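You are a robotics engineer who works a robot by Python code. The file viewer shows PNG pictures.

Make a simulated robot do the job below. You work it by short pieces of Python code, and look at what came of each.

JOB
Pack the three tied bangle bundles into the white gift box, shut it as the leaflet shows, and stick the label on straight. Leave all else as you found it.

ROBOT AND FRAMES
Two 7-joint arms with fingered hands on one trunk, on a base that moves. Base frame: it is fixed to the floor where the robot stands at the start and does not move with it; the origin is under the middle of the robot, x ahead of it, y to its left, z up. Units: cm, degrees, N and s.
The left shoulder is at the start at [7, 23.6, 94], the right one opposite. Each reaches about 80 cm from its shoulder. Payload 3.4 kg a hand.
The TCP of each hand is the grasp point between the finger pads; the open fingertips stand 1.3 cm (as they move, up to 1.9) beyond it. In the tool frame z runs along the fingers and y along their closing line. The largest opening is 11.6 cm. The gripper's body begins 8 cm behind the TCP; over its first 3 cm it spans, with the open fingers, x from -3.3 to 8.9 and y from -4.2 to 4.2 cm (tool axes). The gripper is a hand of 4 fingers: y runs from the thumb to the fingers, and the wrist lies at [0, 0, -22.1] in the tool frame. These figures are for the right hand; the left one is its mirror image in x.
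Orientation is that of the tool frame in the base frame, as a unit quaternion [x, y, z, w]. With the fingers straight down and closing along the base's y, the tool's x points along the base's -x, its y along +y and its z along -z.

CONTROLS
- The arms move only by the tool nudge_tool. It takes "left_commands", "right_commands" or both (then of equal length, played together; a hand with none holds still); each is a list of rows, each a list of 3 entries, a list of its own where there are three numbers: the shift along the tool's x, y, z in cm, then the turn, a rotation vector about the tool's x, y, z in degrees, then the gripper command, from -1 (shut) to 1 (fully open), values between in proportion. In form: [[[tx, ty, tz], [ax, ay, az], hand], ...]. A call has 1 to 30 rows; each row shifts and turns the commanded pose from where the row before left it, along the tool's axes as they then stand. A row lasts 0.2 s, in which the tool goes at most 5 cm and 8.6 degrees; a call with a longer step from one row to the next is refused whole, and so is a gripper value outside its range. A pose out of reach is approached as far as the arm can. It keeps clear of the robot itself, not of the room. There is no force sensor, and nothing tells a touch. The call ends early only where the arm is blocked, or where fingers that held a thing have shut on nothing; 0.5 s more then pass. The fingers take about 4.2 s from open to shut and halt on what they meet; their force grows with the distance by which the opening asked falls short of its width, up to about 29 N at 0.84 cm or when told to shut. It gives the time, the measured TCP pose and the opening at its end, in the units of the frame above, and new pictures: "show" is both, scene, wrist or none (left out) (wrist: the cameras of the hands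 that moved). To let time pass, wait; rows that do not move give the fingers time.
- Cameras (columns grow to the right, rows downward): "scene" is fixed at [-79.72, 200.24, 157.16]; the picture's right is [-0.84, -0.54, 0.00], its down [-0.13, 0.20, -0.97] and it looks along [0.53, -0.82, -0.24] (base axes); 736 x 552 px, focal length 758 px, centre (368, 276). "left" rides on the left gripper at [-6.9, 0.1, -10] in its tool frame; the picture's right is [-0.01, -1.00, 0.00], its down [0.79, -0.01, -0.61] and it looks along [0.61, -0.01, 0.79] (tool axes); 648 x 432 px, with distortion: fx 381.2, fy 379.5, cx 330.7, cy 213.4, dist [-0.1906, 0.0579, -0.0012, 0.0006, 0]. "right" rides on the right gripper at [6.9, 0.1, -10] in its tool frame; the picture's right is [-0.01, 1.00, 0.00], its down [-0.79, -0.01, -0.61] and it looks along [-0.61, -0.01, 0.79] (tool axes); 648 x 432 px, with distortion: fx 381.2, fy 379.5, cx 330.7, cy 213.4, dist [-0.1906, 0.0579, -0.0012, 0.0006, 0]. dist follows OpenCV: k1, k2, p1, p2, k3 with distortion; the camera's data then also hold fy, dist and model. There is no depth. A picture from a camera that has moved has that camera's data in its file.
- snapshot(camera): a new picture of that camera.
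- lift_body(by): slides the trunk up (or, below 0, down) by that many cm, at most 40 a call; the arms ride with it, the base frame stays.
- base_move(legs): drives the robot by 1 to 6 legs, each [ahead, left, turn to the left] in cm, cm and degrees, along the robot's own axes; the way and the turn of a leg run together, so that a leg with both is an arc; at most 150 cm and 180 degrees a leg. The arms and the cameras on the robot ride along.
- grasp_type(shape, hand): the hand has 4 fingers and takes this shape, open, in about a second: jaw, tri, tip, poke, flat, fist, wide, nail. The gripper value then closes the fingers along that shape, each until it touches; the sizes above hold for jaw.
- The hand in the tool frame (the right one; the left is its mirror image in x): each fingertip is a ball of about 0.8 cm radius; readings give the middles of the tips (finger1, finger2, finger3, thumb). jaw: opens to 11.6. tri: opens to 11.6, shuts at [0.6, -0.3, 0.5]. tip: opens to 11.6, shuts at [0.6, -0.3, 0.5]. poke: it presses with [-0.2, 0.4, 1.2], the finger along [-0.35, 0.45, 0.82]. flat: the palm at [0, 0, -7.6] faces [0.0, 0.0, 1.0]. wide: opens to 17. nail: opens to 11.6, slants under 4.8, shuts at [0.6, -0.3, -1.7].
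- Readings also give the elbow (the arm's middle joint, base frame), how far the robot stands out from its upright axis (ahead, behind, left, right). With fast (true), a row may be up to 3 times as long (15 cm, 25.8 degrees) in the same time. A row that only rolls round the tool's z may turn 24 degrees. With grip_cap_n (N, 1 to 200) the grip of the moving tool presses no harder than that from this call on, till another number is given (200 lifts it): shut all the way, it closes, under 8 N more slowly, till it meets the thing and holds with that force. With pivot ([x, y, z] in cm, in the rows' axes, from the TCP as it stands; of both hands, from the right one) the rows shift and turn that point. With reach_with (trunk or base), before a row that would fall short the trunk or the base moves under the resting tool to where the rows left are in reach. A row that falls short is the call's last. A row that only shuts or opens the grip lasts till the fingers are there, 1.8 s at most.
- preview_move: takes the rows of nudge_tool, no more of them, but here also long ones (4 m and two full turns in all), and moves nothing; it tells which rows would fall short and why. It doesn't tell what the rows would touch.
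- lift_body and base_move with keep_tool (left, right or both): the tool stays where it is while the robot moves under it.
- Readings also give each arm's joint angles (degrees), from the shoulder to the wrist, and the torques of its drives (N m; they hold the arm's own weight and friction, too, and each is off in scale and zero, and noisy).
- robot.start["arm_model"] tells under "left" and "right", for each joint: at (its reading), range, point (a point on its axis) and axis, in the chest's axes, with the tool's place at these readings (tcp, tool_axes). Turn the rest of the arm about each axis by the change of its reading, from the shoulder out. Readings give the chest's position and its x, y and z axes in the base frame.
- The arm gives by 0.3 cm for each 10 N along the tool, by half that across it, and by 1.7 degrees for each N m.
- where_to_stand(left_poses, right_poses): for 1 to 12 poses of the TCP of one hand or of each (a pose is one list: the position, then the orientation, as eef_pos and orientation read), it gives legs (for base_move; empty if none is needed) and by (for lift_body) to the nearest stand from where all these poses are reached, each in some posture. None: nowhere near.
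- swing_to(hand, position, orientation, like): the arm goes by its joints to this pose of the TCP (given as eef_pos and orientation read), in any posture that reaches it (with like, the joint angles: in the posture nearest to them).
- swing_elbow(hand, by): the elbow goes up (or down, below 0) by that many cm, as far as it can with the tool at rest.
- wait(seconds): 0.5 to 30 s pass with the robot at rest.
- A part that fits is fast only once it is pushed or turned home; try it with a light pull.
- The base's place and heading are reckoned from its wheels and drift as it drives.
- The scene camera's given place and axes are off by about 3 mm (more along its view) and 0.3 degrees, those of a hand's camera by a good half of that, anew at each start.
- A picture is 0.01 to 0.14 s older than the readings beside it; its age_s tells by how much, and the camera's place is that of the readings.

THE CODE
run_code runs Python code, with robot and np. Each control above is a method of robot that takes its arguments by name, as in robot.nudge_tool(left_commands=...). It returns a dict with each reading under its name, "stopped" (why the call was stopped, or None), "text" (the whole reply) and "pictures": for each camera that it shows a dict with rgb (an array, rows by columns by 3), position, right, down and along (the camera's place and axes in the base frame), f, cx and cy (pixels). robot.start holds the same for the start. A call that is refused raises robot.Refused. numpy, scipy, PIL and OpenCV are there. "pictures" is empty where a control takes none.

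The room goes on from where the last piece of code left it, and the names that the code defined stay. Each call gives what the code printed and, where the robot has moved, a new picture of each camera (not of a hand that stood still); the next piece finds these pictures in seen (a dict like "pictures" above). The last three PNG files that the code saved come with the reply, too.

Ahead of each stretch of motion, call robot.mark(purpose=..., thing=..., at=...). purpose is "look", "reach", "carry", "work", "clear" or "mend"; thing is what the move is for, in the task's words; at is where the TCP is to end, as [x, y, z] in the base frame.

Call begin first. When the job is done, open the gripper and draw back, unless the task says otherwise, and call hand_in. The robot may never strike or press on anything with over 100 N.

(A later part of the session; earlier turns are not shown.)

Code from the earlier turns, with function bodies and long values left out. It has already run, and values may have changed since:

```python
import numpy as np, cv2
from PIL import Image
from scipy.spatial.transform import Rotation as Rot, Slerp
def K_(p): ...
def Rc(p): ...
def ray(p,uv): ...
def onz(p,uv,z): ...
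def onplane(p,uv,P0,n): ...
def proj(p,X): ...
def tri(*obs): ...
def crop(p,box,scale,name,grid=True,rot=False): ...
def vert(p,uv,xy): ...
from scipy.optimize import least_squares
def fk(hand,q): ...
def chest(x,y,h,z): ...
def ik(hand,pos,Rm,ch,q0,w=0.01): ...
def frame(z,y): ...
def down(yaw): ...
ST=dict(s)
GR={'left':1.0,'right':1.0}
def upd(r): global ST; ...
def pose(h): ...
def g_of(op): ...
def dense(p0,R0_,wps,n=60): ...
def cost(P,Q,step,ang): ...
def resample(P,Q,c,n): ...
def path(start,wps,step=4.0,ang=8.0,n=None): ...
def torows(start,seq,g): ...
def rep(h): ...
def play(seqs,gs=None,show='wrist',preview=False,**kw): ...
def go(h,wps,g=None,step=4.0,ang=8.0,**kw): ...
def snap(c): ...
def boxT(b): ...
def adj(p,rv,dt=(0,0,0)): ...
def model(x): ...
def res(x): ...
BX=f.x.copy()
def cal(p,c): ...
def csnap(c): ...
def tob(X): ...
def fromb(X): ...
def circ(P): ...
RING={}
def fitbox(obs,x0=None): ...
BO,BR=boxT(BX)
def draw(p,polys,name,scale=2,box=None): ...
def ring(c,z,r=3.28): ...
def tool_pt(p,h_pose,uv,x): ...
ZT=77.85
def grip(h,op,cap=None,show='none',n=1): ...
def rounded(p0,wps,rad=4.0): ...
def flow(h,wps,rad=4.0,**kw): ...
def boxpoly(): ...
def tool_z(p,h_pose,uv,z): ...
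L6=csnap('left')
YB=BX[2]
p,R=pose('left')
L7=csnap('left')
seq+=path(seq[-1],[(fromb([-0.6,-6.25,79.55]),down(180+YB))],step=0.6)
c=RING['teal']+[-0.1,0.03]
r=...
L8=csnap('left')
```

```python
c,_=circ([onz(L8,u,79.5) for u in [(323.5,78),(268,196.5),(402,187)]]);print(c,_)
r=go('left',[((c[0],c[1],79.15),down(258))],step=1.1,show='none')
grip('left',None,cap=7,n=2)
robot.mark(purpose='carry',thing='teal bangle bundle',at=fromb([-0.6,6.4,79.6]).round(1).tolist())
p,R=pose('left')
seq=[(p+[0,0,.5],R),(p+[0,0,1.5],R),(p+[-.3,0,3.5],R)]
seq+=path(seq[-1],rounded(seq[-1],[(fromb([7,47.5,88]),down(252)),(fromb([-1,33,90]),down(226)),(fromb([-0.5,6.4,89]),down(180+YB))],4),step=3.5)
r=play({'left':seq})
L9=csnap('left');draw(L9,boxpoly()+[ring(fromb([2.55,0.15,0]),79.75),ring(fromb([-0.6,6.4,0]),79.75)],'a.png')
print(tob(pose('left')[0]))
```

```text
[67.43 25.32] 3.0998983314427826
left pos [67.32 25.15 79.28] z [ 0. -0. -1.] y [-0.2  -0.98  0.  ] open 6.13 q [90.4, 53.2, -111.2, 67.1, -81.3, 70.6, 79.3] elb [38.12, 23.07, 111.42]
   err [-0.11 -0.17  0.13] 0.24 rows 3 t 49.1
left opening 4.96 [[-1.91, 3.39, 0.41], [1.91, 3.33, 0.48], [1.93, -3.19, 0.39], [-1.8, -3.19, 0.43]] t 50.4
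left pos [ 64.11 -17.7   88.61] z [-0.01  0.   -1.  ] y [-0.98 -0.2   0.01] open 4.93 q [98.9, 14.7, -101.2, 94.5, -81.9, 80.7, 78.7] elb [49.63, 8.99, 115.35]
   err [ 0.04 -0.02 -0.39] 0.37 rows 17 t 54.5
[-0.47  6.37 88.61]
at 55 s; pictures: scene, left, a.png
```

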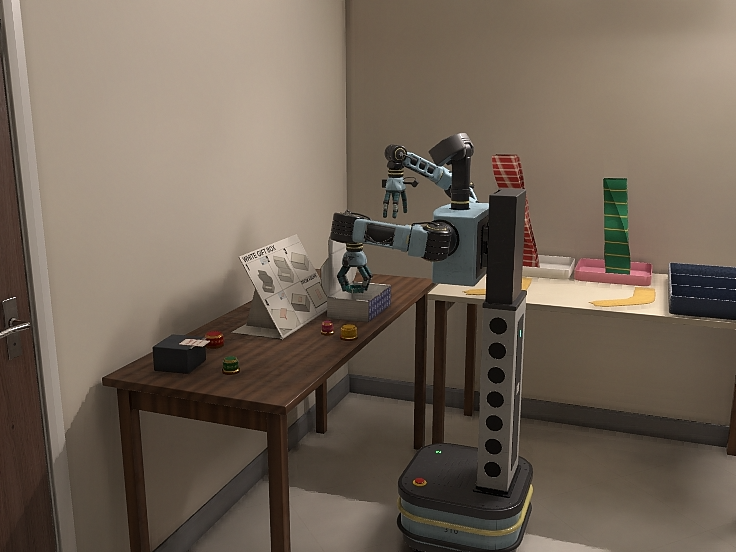

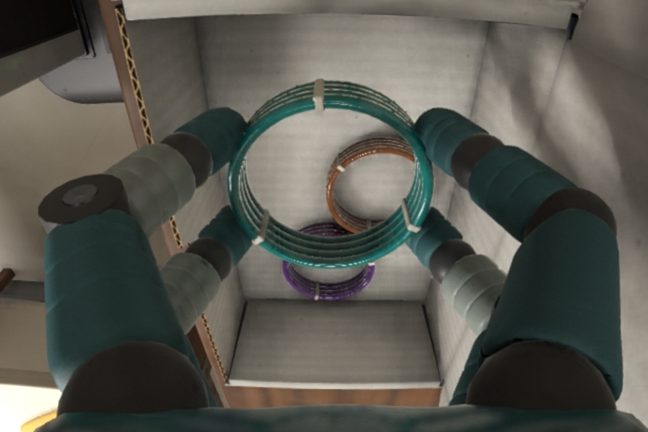

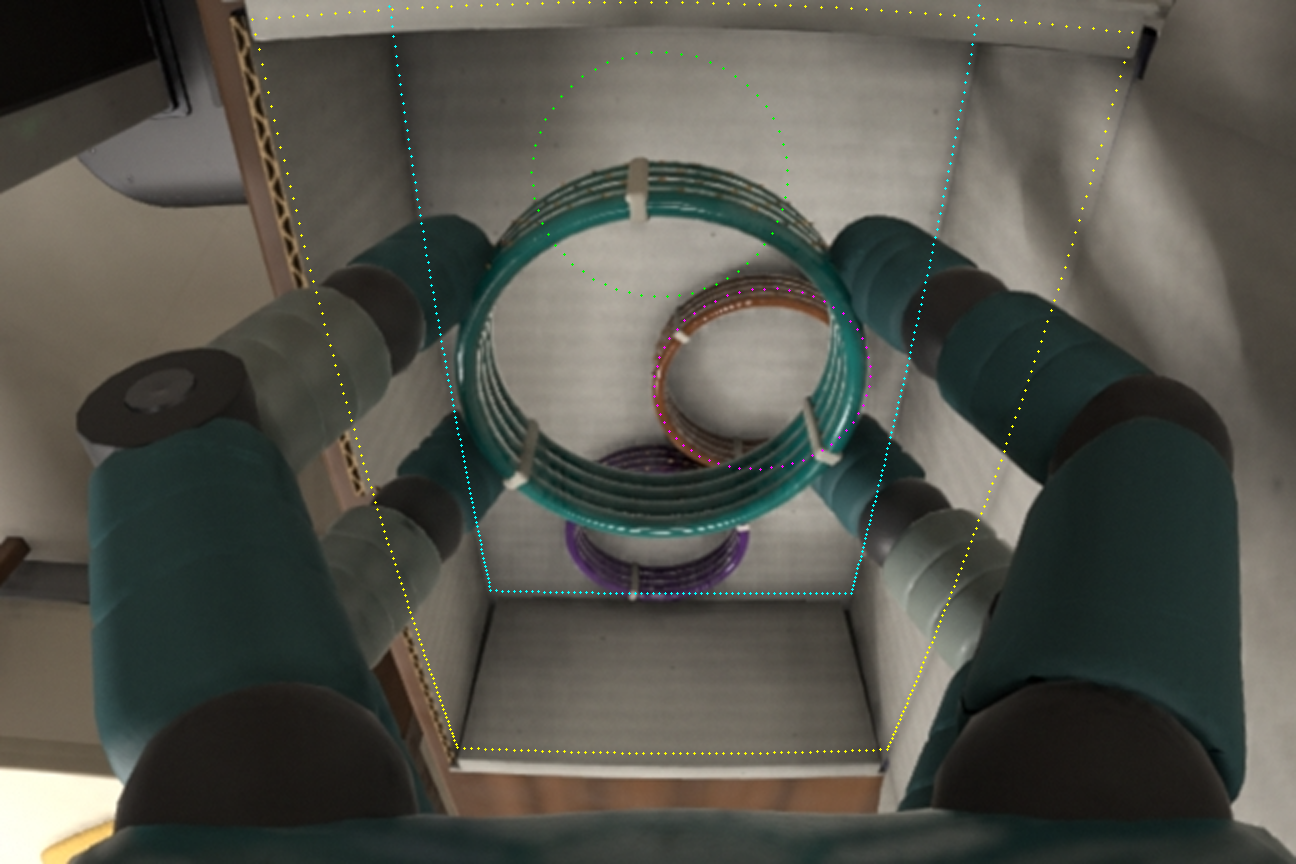

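```python
seq=path(pose('left'),[(fromb([-0.6,6.35,81.2]),down(180+YB))],step=1.9)
seq+=path(seq[-1],[(fromb([-0.6,6.35,79.55]),down(180+YB))],step=0.6)
r=play({'left':seq})
robot.mark(purpose='clear',thing='teal bangle bundle',at=fromb([-0.6,6,89]).round(1).tolist())
r=grip('left',6.2);print(tob(pose('left')[0]))
L10=csnap('left');R10=csnap('right')
crop(L9,(100,0,620,70),2.5,'a.png');crop(L9,(210,280,460,400),5,'b.png')
```

```text
left pos [ 64.13 -17.79  79.9 ] z [ 0.01  0.   -1.  ] y [-0.98 -0.2  -0.01] open 4.93 q [91.3, 12.4, -108.7, 92.0, -89.7, 71.4, 79.8] elb [50.0, 8.04, 111.58]
   err [ 0.15 -0.04  0.35] 0.36 rows 7 t 57.1
left opening 6.25 [[-1.83, 4.03, 0.57], [1.9, 3.91, 0.51], [1.9, -3.88, 0.47], [-1.94, -3.93, 0.45]] t 58.1
[-0.47  6.27 79.92]
at 58 s; pictures: scene, left, a.png, b.png
```

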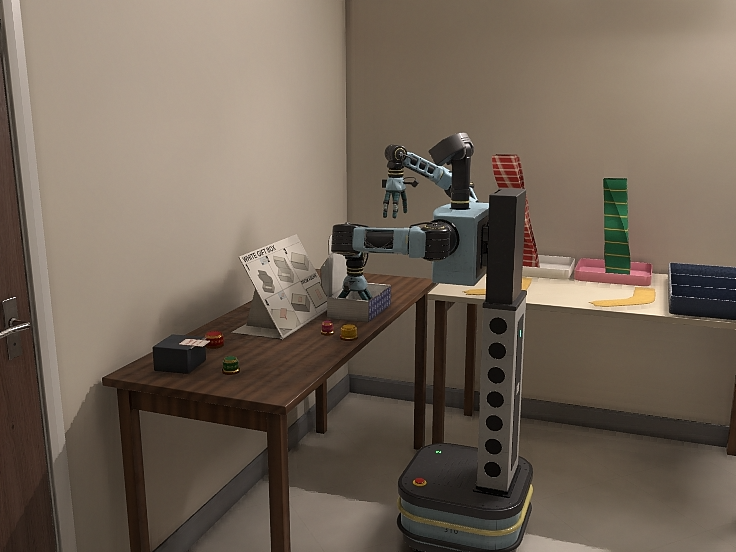

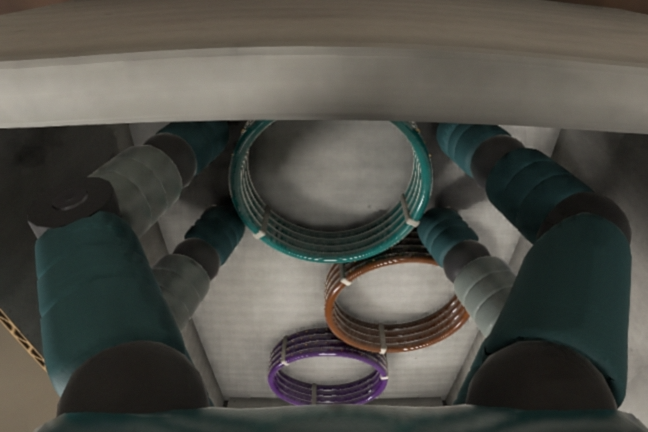

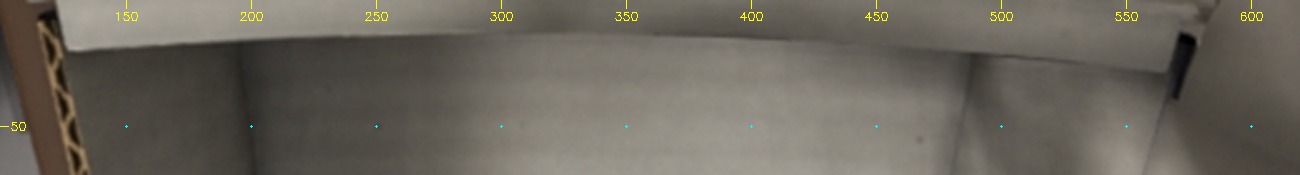

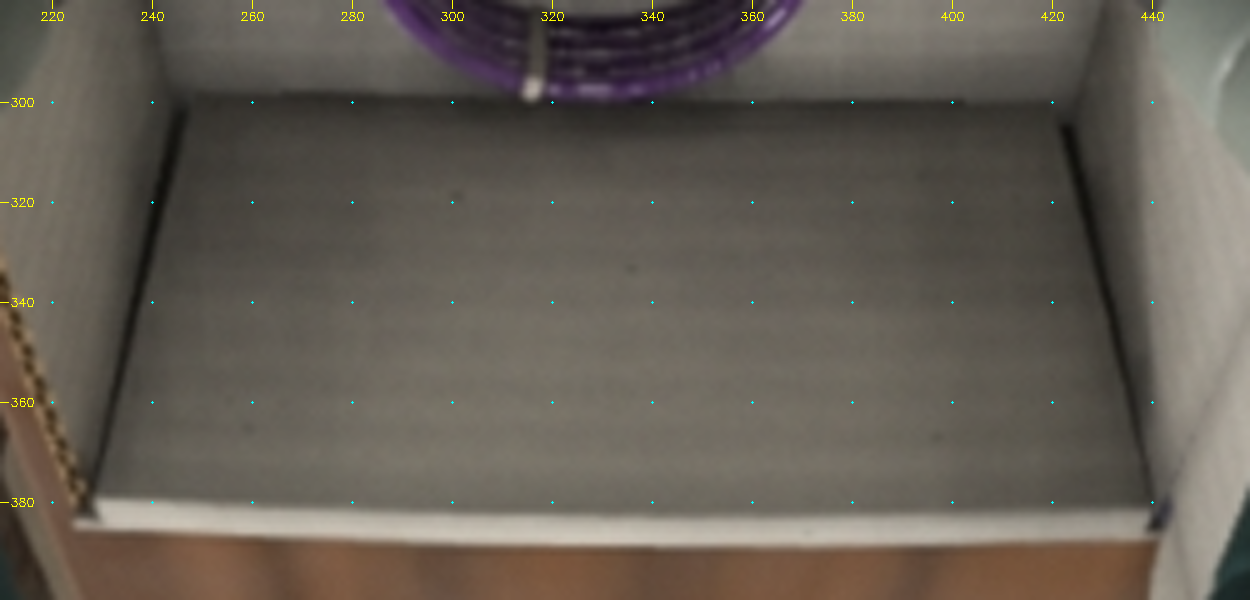

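```python
for z in [85.3,85.5,85.7]:
    print(z,'Lrim in',tob(onz(L9,(330,13),z)),tob(onz(L10,(330,120),z)),'out',tob(onz(L10,(330,46),z)),'Rrim',tob(onz(L9,(330,382.5),z)),tob(onz(L9,(330,389),z)))
    print('   corners',tob(onz(L9,(128,19),z)),tob(onz(L9,(566,28),z)),tob(onz(L9,(228,379),z)),tob(onz(L9,(440,381),z)))
print('floor',tob(onz(L9,(245,298),78.2)),tob(onz(L9,(424,300),78.2)))
def bf(z,y): return BR@frame(z,y)
def about_v(pz,deg,pp): # rotate a base-frame pose about a box-v axis through (u,z); + = closing sense
    Rr=Rot.from_rotvec(-BR[:,1]*np.radians(deg)).as_matrix();c=fromb([pz[0],0,pz[1]]);return c+Rr@(np.array(pp[0])-c),Rr@pp[1]
def CH():
    return np.array(ST['chest position']),np.array(ST['chest axes']).T
def chain(h,poses,q=None,ch=None):
    q=np.array(ST[h+'_joint angles']) if q is None else q
    for p,R in poses:
        q,e,pts=ik(h,p,R,ch or CH(),q);print('  ',h,tob(p),q.round(),round(e,2),'elb',tob(pts[3]).round(),'wr',tob(pts[5]).round())
    return q
a=np.radians(25)
RF=bf([0,np.cos(a),-np.sin(a)],[-1,0,0]);PF=fromb([7.65,-8.6,104.8])
q=chain('right',path(pose('right'),[(PF,RF)],n=3)+[about_v((7.65,100.5),d,(PF,RF)) for d in (30,60,90,135)])
for h,sg in (('left',1),('right',-1)):
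    pw=(fromb([7.2,sg*12.2,95.5]),down(180+YB-sg*30))
    chain(h,[(fromb([12,sg*16.5,95.5]),pw[1]),pw]+[about_v((7.65,85.5),d,pw) for d in (25,50)])
```

```text
85.3 Lrim in [-0.59 11.04 85.3 ] [-0.57 11.1  85.3 ] out [-0.58 12.04 85.3 ] Rrim [ -0.41 -12.39  85.3 ] [ -0.4  -13.39  85.3 ]
   corners [-7.56 11.1  85.3 ] [ 7.7  11.03 85.3 ] [ -7.74 -12.32  85.3 ] [  7.55 -12.46  85.3 ]
85.5 Lrim in [-0.59 11.06 85.5 ] [-0.57 11.19 85.5 ] out [-0.58 12.09 85.5 ] Rrim [ -0.41 -12.02  85.5 ] [ -0.41 -13.    85.5 ]
   corners [-7.46 11.13 85.5 ] [ 7.58 11.06 85.5 ] [ -7.63 -11.94  85.5 ] [  7.43 -12.08  85.5 ]
85.7 Lrim in [-0.59 11.09 85.7 ] [-0.58 11.27 85.7 ] out [-0.58 12.13 85.7 ] Rrim [ -0.41 -11.64  85.7 ] [ -0.41 -12.61  85.7 ]
   corners [-7.35 11.16 85.7 ] [ 7.45 11.09 85.7 ] [ -7.52 -11.57  85.7 ] [  7.31 -11.7   85.7 ]
floor [ -7.53 -11.59  78.2 ] [  7.45 -11.7   78.2 ]
   right [ -1.41 -17.94 109.33] [121.  75. -92. 114. -64.  90. 107.] 0.0 elb [-28. -42. 117.] wr [ -6. -26. 130.]
   right [  3.12 -13.27 107.07] [108.  76. -92. 108. -51.  68.  65.] 0.0 elb [-28. -42. 115.] wr [ -2. -28. 122.]
   right [  7.65  -8.6  104.8 ] [ 88.  61. -83.  87. -30.  70.  16.] 0.0 elb [-21. -39. 112.] wr [  8. -29. 114.]
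   right [  5.5   -8.6  104.22] [ 82.  74. -80. 106. -32.  51. -10.] 0.0 elb [-27. -42. 111.] wr [  1. -29. 112.]
   right [  3.93  -8.6  102.65] [ 71.  83. -79. 117. -19.  34. -55.] 0.0 elb [-31. -43. 111.] wr [ -4. -29. 107.]
   right [  3.35  -8.6  100.5 ] [  55.   83.  -75.  118.   12.   34. -119.] 0.0 elb [-31. -43. 109.] wr [ -6. -29. 101.]
   right [ 4.61 -8.6  97.46] [  36.   67.  -62.   98.   16.   56. -172.] 0.0 elb [-28. -40. 102.] wr [ -2. -29.  91.]
   left [12.  16.5 95.5] [101.  20. -98.  69. -79.  90.  19.] 0.0 elb [-10.  38. 117.] wr [ 12.  17. 118.]
   left [ 7.2 12.2 95.5] [102.  19. -97.  81. -78.  89.  31.] 0.0 elb [-10.  37. 117.] wr [  7.  12. 118.]
   left [ 3.02 12.2  94.37] [ 104.   30.  -99.  116. -105.   81.   59.] 0.0 elb [-12.  42. 118.] wr [ -6.  12. 114.]
   left [-0.3  12.2  91.58] [ 100.   26. -111.  135. -142.   92.   86.] 0.0 elb [-11.  40. 116.] wr [-17.  12. 106.]
   right [ 12.  -16.5  95.5] [102.  40. -98.  77. -81.  92.   6.] 0.0 elb [-14. -32. 116.] wr [ 12. -16. 118.]
   right [  7.2 -12.2  95.5] [103.  43. -98.  92. -80.  91.  18.] 0.0 elb [-15. -33. 117.] wr [  7. -12. 118.]
   right [  3.02 -12.2   94.37] [ 103.   61.  -98.  128. -107.   79.   39.] 0.0 elb [-21. -39. 115.] wr [ -6. -12. 114.]
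   right [ -0.3  -12.2   91.58] [  83.   67.  -99.  144. -153.   77.   57.] 2.71 elb [-23. -40. 110.] wr [-14. -11. 106.]
at 58 s; pictures: none, as the robot has not moved
```

```python
RFL=bf([0,-np.cos(a),-np.sin(a)],[-1,0,0]);PFL=fromb([7.65,8.4,104.8])
print(-RFL[:,0]@BR)
q=chain('left',[(fromb([-0.5,6.3,92]),pose('left')[1])]+path((fromb([-0.5,6.3,92]),pose('left')[1]),[(PFL,RFL)],n=3)+[about_v((7.65,100.5),d,(PFL,RFL)) for d in (30,60,90,135)])
play({'left':[(fromb([-0.5,6.3,92]),pose('left')[1]),(PFL,RFL)]+[about_v((7.65,100.5),d,(PFL,RFL)) for d in range(15,136,15)]},preview=True)
play({'right':[(PF,RF)]+[about_v((7.65,100.5),d,(PF,RF)) for d in range(15,136,15)]},preview=True);
```

```text
[ 0.    0.42 -0.91]
   left [-0.5  6.3 92. ] [102.  15. -99.  95. -79.  83.  78.] 0.0 elb [-10.  35. 117.] wr [ -1.   6. 114.]
   left [ 2.22  7.   96.27] [ 98.  31. -91.  99. -75.  72.  68.] 0.0 elb [-11.  42. 115.] wr [  2.  15. 117.]
   left [  4.93   7.7  100.53] [ 89.  41. -81.  98. -65.  62.  53.] 0.0 elb [-14.  47. 112.] wr [  5.  23. 117.]
   left [  7.65   8.4  104.8 ] [ 77.  44. -69.  93. -50.  56.  36.] 0.0 elb [-15.  48. 108.] wr [  8.  28. 114.]
   left [  5.5    8.4  104.22] [ 72.  54. -68. 112. -64.  38.  22.] 0.0 elb [-18.  52. 107.] wr [  1.  28. 112.]
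   left [  3.93   8.4  102.65] [ 63.  60. -69. 123. -78.  18.   3.] 0.0 elb [-22.  53. 106.] wr [ -4.  28. 107.]
   left [  3.35   8.4  100.5 ] [  72.   62.  -93.  124. -115.  -11.    7.] 0.01 elb [-22.  54. 107.] wr [ -6.  28. 100.]
   left [ 4.61  8.4  97.46] [  62.   52.  -94.  103. -136.  -41.  -21.] 0.0 elb [-19.  51. 103.] wr [-2. 28. 91.]
11 rows; every row is in reach
left fingertips at the last pose, as now bent (base frame): [[72.6, -13.4, 95.9], [70.4, -15.5, 93.6], [65.0, -16.5, 99.1], [67.1, -14.5, 101.5]]
10 rows; every row is in reach
right fingertips at the last pose, as now bent (base frame): [[78.0, -30.5, 94.3], [75.3, -29.4, 91.9], [66.2, -31.2, 101.2], [68.9, -32.3, 103.6]]
at 58 s; pictures: scene
```

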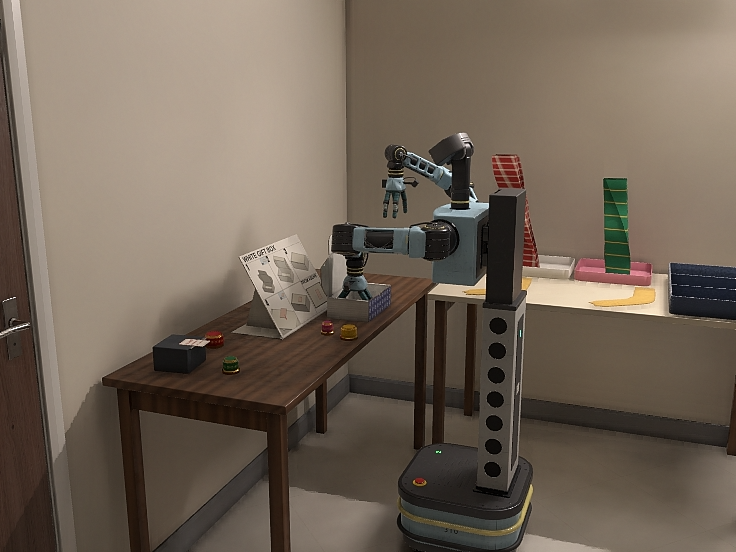

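```python
ZR=85.6
robot.mark(purpose='reach',thing='front flap of the gift box lid',at=PF.round(1).tolist())
RWL=down(180+YB-30);RWR=down(180+YB+30)
wl=rounded(pose('left'),[(fromb([-0.4,6.3,92]),None),(fromb([0,15,103]),down(180+YB-12)),(fromb([9,20,104]),RWL)],4)
wr=[(fromb([7.65,-14.5,105.8]),RF)]
n=17
r=play({'left':path(pose('left'),wl,n=n),'right':path(pose('right'),wr,n=n)},{'left':[GR['left']]*5+[g_of(4.6)]*(n-5),'right':g_of(2.6)})
L11=csnap('left');R11=csnap('right');S11=csnap('scene')
HU,HZ,LL,LF,VC=7.65,85.6,14.9,6.9,-0.1
def lidpolys(th,ph,psL,psR,vc=None):
    vc=VC if vc is None else vc
    d=lambda t:np.array([-np.sin(np.radians(t)),0,np.cos(np.radians(t))]);H=np.array([HU,vc,HZ]);V=np.array([0,1.,0]);n_=d(th+90);C=H+LL*d(th)
    out=[[H-11.1*V,H+11.1*V,C+11.1*V,C-11.1*V,H-11.1*V],[C-10.7*V,C-10.4*V+5.4*d(th+ph),C-9*V+LF*d(th+ph),C+9*V+LF*d(th+ph),C+10.4*V+5.4*d(th+ph),C+10.7*V]]
    for sg,ps in ((1,psL),(-1,psR)):
        e=sg*V*np.cos(np.radians(ps))+n_*np.sin(np.radians(ps))
        out.append([H+sg*11.1*V+e*w+d(th)*s_ for w,s_ in [(0,.2),(2.5,.65),(4.2,2.5),(6.7,6.4),(6.7,11.8),(0,14.3)]])
    return [[fromb(p) for p in P] for P in out]
draw(R11,lidpolys(0,0,0,0),'a.png');draw(L11,lidpolys(0,0,0,0),'b.png')
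```

```text
left pos [ 70.67  -2.37 104.05] z [ 0.  0. -1.] y [-0.95  0.32  0.  ] open 4.6 q [109.3, 28.6, -92.4, 78.6, -74.8, 99.9, 21.0] elb [45.66, 14.39, 120.42]
   err [0.03 0.08 0.05] 0.25 rows 17 t 62.8
right pos [ 76.23 -36.45 106.05] z [-0.18  0.89 -0.42] y [-0.98 -0.2   0.01] open 2.57 q [95.2, 65.1, -90.7, 80.7, -25.2, 77.9, 10.9] elb [51.6, -67.6, 113.21]
   err [-0.03  0.07  0.25] 0.45 rows 17 t 62.8
at 63 s; pictures: scene, right, left, a.png, b.png
```

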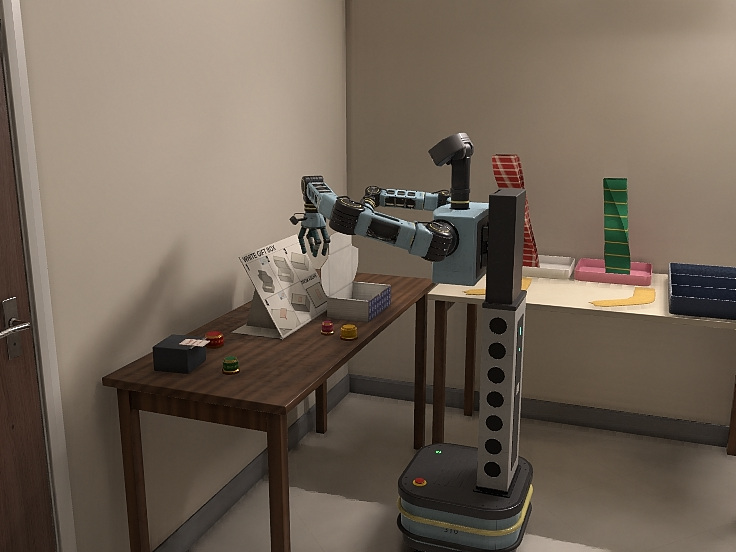

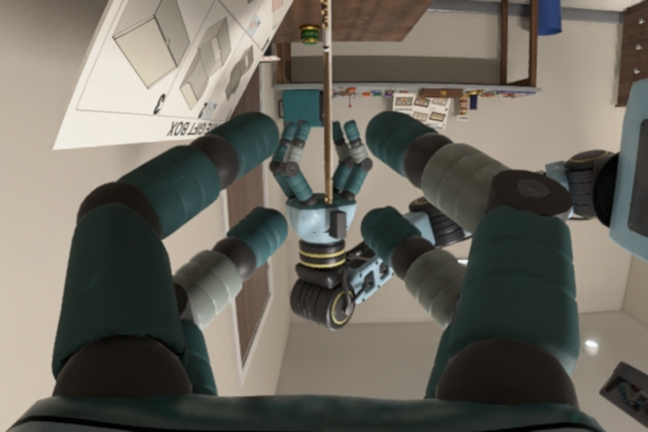

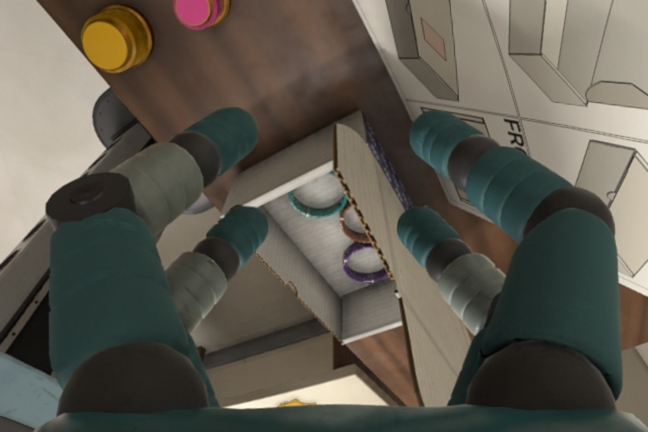

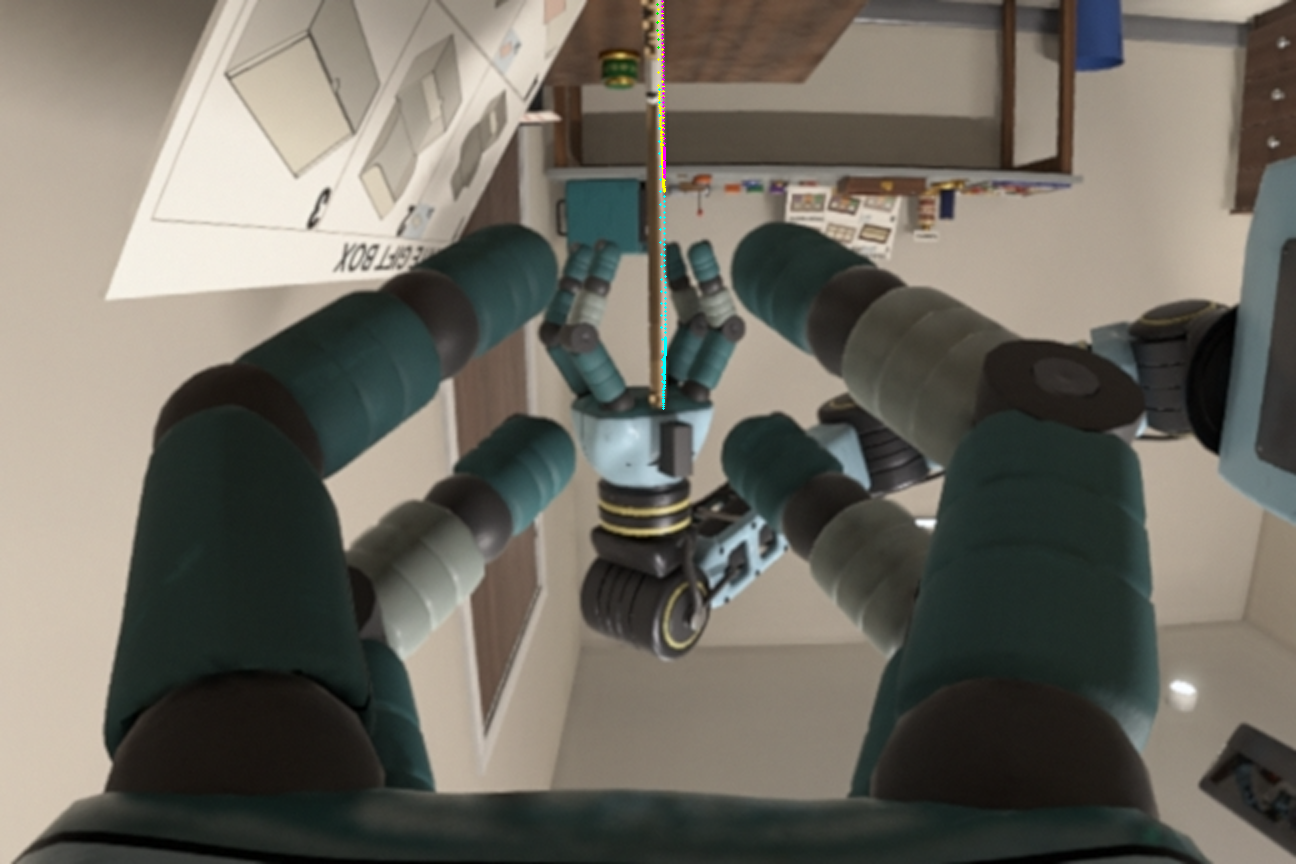

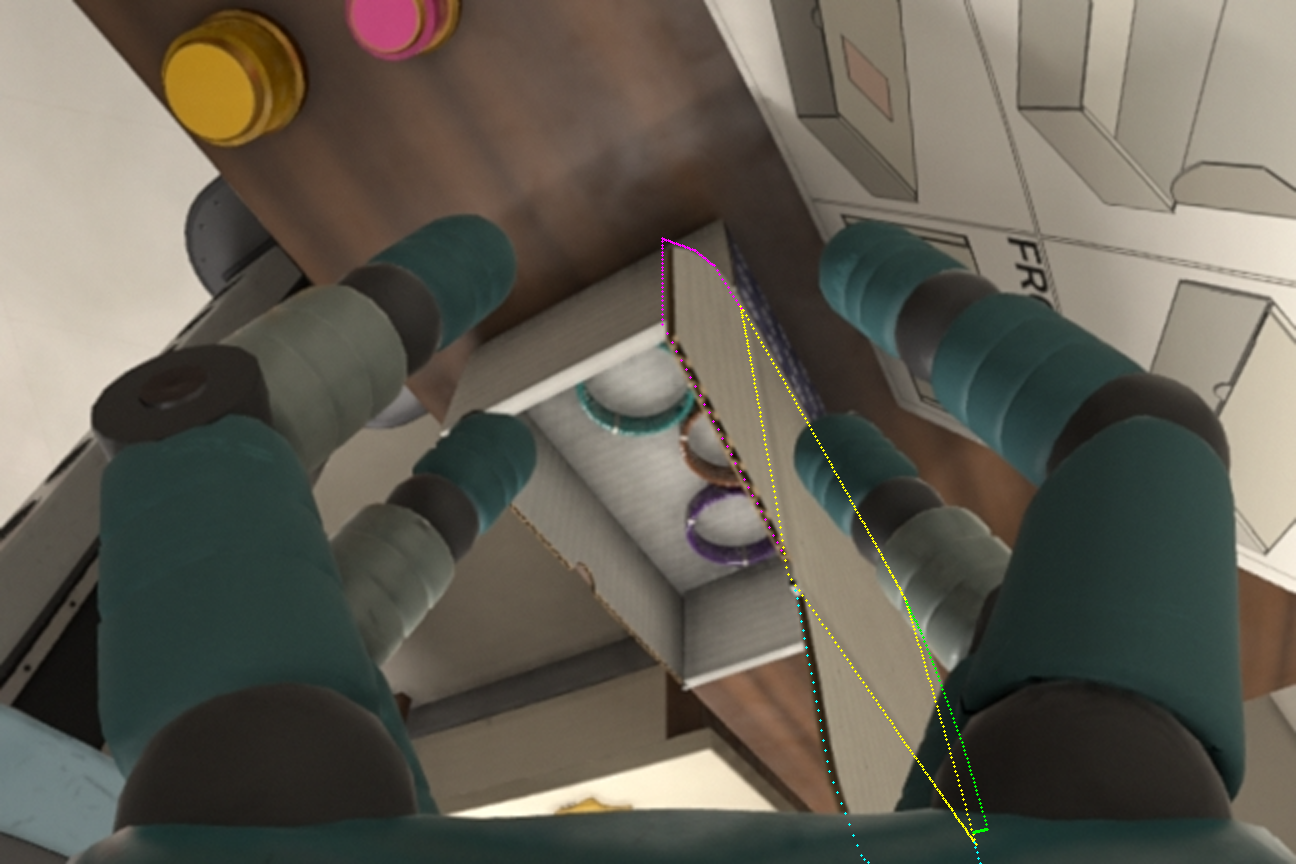

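```python
for u in [(326,47),(327,120),(328,202)]: print(tob(onplane(R11,u,fromb([0,-10.7,0]),BR[:,1])))
print(tob(onplane(L11,(398,295),fromb([0,10.6,0]),BR[:,1])))
crop(L11,(390,80,560,220),7,'b.png',grid=False)
HU=7.8
PF=fromb([7.8,-8.8,104.85])
r=go('right',[(PF,RF)],step=1.3,g=[g_of(2.0),g_of(1.6),g_of(1.3),g_of(0.7),g_of(0.7)])
print(ST['right_fingertips'],tob(pose('right')[0]))
```

```text
[  7.78 -10.7  100.58]
[  7.77 -10.7  103.56]
[  7.77 -10.7  107.02]
[  7.69  10.6  100.81]
right pos [ 75.21 -30.81 104.67] z [-0.19  0.89 -0.42] y [-0.98 -0.21 -0.  ] open 0.74 q [93.3, 61.8, -90.4, 86.8, -26.8, 69.1, 13.1] elb [52.76, -65.95, 112.76]
   err [-0.05  0.09 -0.18] 0.48 rows 5 t 64.4
[[1.85, 1.18, 0.38], [-1.93, 1.07, 0.35], [-1.94, -1.13, 0.43], [1.88, -1.07, 0.51]] [  7.77  -8.7  104.67]
at 64 s; pictures: scene, right, b.png
```

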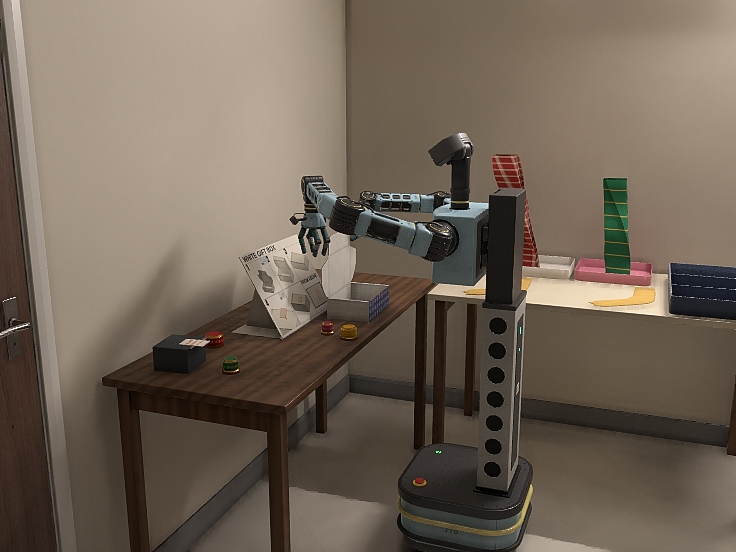

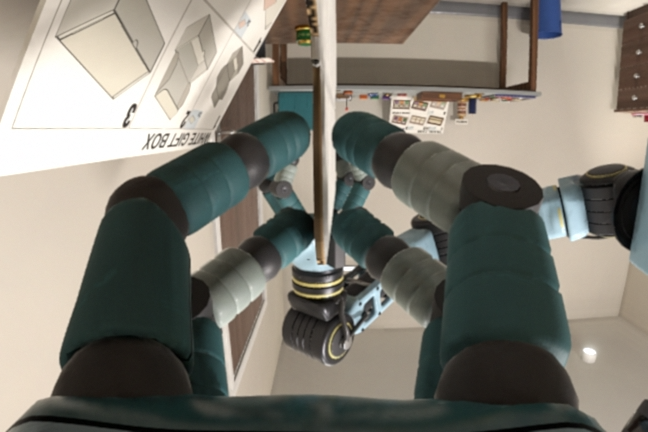

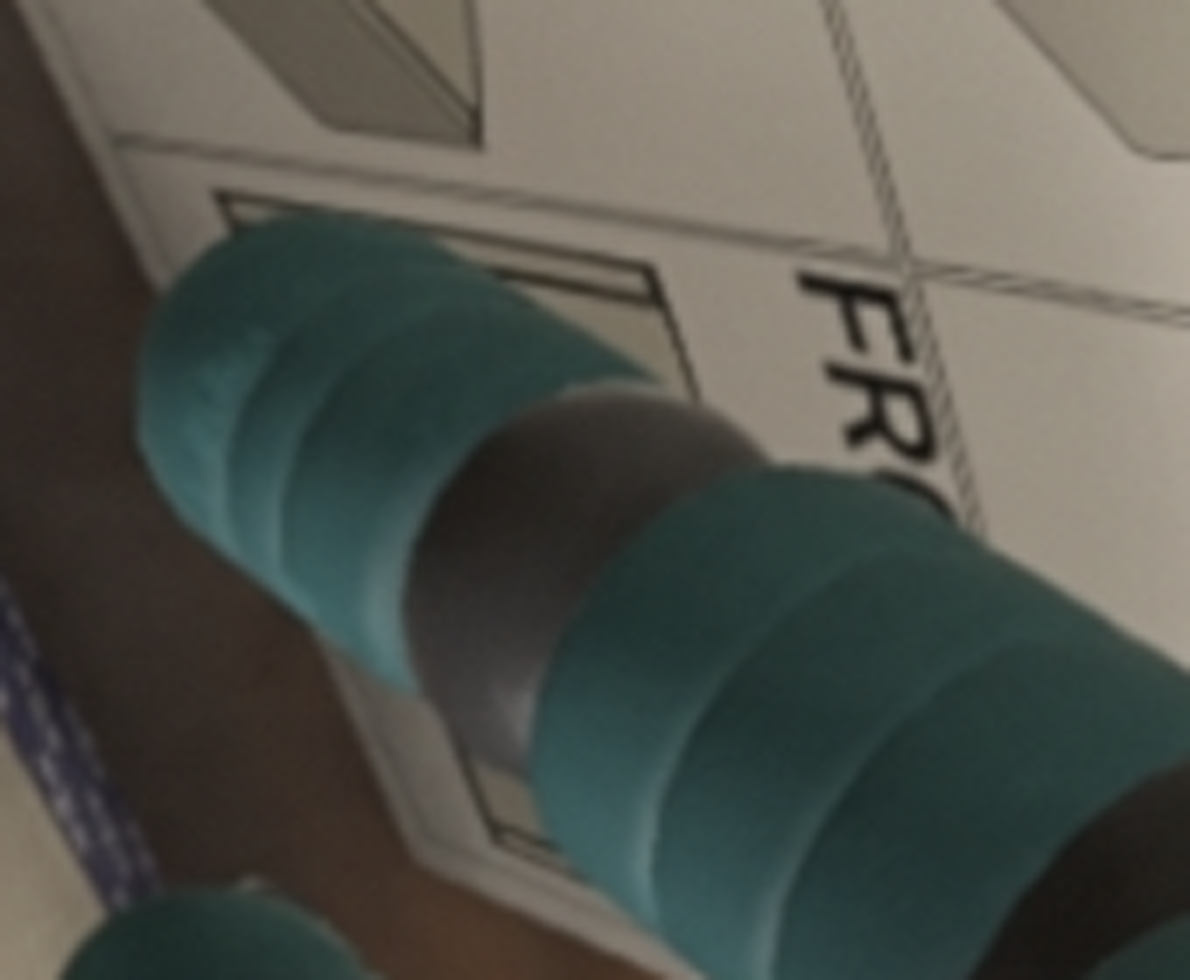

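```python
CR=(7.72,100.6);LL=15.0
robot.mark(purpose='work',thing='front flap of the gift box lid',at=about_v(CR,135,(PF,RF))[0].round(1).tolist())
r=play({'right':[about_v(CR,d,(PF,RF)) for d in np.linspace(0,90,15)[1:]]})
L12=csnap('left');R12=csnap('right');S12=csnap('scene')
draw(R12,lidpolys(0,85,0,0),'a.png');draw(L12,lidpolys(0,85,0,0)+boxpoly()[:1],'b.png')
```

```text
right pos [ 70.96 -31.73 100.69] z [ 0.24  0.97 -0.  ] y [ 0. -0. -1.] open 0.66 q [58.4, 84.3, -78.0, 118.0, 12.9, 33.5, -119.5] elb [43.62, -72.54, 109.11]
   err [-0.06  0.04  0.01] 0.34 rows 14 t 67.8
at 68 s; pictures: scene, right, a.png, b.png
```

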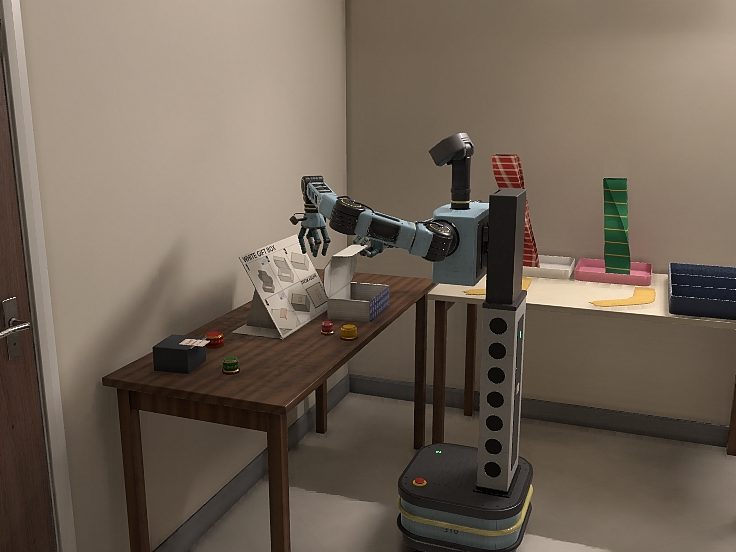

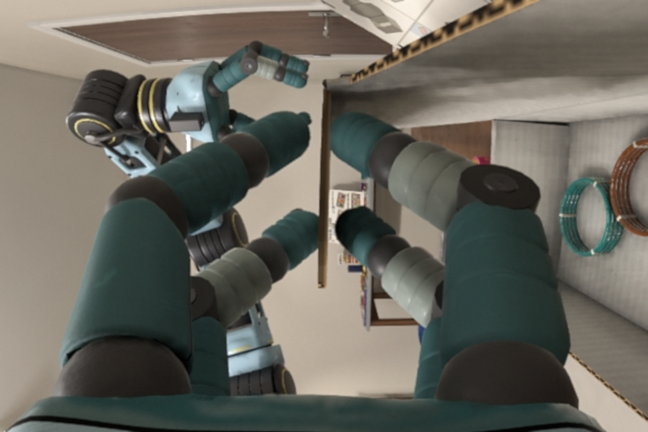

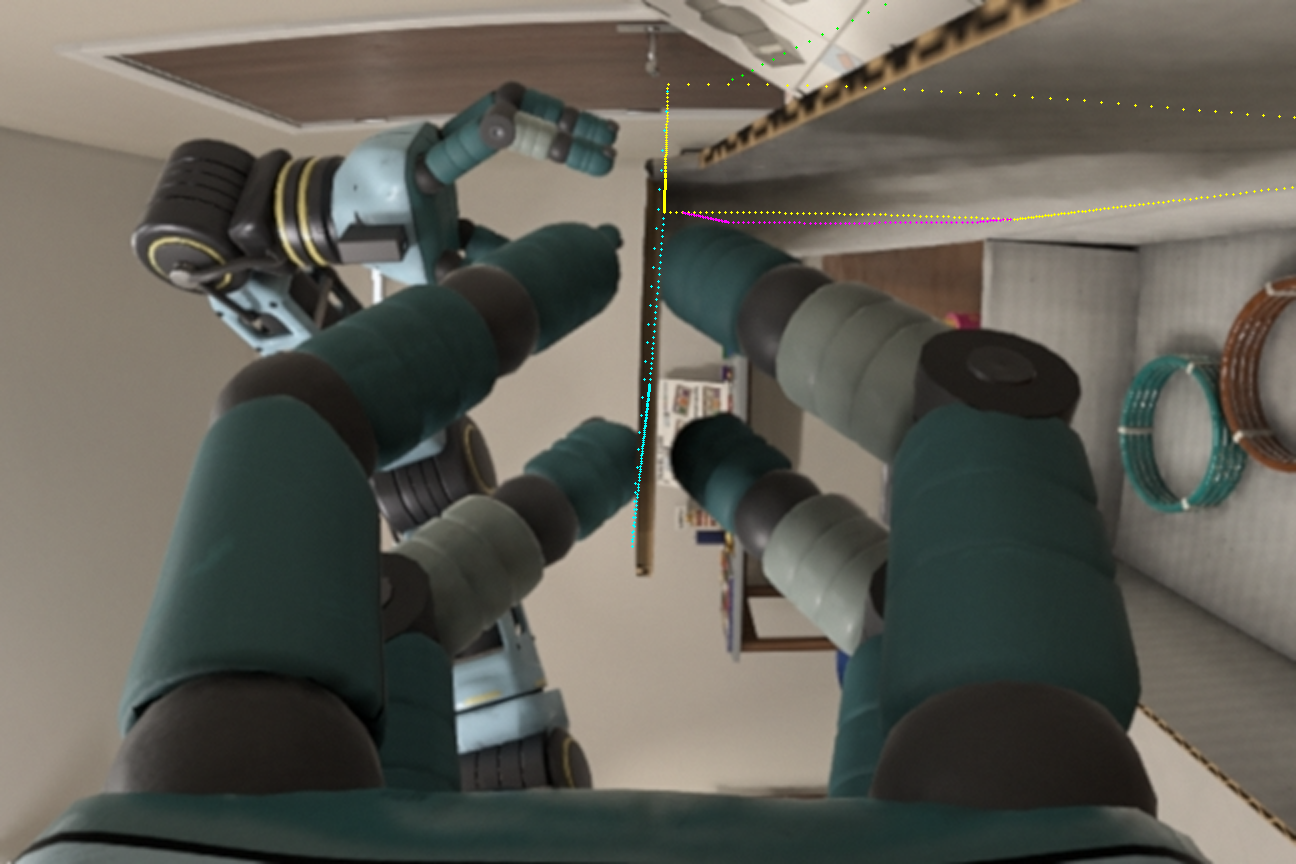

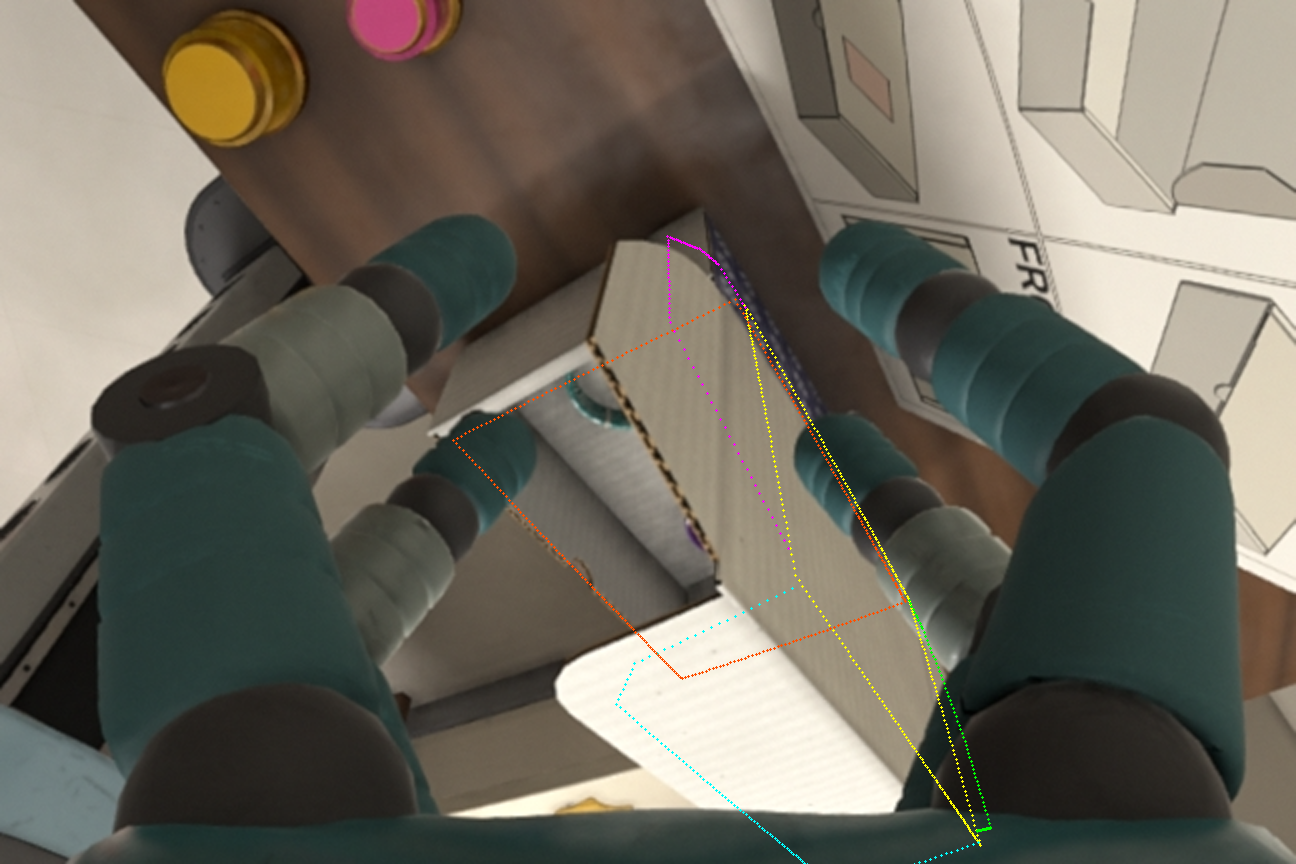

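```python
def kp(st,name):
    # st: du,dv,dyaw,th,ph,psL,psR ; returns base-frame point
    du,dv,dy,th,ph,psL,psR=st
    d=lambda t:np.array([-np.sin(np.radians(t)),0,np.cos(np.radians(t))]);H=np.array([7.72,0,85.6]);V=np.array([0,1.,0]);C=H+LL*d(th)
    k=name[0]
    if k=='box': P=np.array(name[1:],float)
    elif k=='lid': P=H+name[1]*V+name[2]*d(th)
    elif k=='flap': P=C+name[1]*V+name[2]*d(th+ph)
    else:
        sg,ps=(1,psL) if k=='wL' else (-1,psR)
        P=H+sg*11.15*V+(sg*V*np.cos(np.radians(ps))+d(th+90)*np.sin(np.radians(ps)))*name[1]+d(th)*name[2]
    return fromb(Rot.from_euler('z',dy,degrees=True).apply(P)+[du,dv,0])
WSH=[(0,.2),(2.5,.65),(4.2,2.5),(6.65,6.4),(6.65,11.9),(0,14.3)]
def polys(st):
    o=[[('lid',-11.15,0),('lid',11.15,0),('lid',11.15,LL),('lid',-11.15,LL),('lid',-11.15,0)],
       [('flap',-10.7,0),('flap',-10.4,5.6),('flap',-9.2,6.9),('flap',9.2,6.9),('flap',10.4,5.6),('flap',10.7,0)],
       [('wL',)+w for w in WSH],[('wR',)+w for w in WSH],
       [('box',u,v,85.6) for u,v in [(7.55,11.4),(-7.55,11.4),(-7.55,-11.4),(7.55,-11.4),(7.85,-12.38),(-7.85,-12.38),(-7.85,12.38),(7.85,12.38)]]+[('box',7.85,12.38,77.85),('box',-7.85,12.38,77.85),('box',-7.85,-12.38,77.85),('box',7.85,-12.38,77.85),('box',7.85,-12.38,85.6)]]
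    return [[kp(st,n) for n in P] for P in o]
def fitst(obs,st0,free):
    st0=np.array(st0,float)
    def mk(x): st=st0.copy();st[free]=x;return st
    f=least_squares(lambda x:np.r_[np.concatenate([proj(p,kp(mk(x),n))-uv for n,p,uv in obs]),(x-st0[free])*.02],st0[free])
    print('state',mk(f.x),'res',f.fun[:-len(free)].round(1));return mk(f.x)
st=fitst([(('box',7.85,12.38,77.85),L11,(361.5,109.5)),(('box',-7.85,12.38,85.6),L11,(220,215)),(('box',-7.85,-12.38,85.6),L11,(342.5,345)),(('flap',10.7,0),L11,(397,295)),(('wL',6.65,11.9),L11,(335,168))],[0,0,0,0,0,0,0],[0,1,2,3])
st=fitst([(('box',7.85,12.38,77.85),L12,(351.5,104)),(('box',-7.85,12.38,85.6),L12,(213.5,216)),(('flap',10.7,0),L12,(359,294)),(('wL',6.65,11.9),L12,(296,171)),(('flap',-10.7,0),R12,(327,83)),(('flap',-9.2,6.9),R12,(321,287)),(('flap',10.4,5.6),L12,(284,332))],[0,0,2,5,83,0,0],[0,1,2,3,4])
draw(R12,polys(st),'a.png');draw(L12,polys(st),'b.png');draw(S12,polys(st),'c.png',8,(310,225,410,330))
```

```text
state [-0.02 -0.38 -0.51  0.9   0.    0.    0.  ] res [-0.1 -1.9 -0.1  0.8 -0.5 -0.4  0.7  1.4 -0.3 -0.2]
state [-0.11  0.4   2.73  4.2  82.01  0.    0.  ] res [-2.5 -2.5 -1.3  0.8  4.5 -0.2 -2.6 -4.9  7.8 -3.5  0.5  5.8 -0.6  2.3]
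at 68 s; pictures: a.png, b.png, c.png
```

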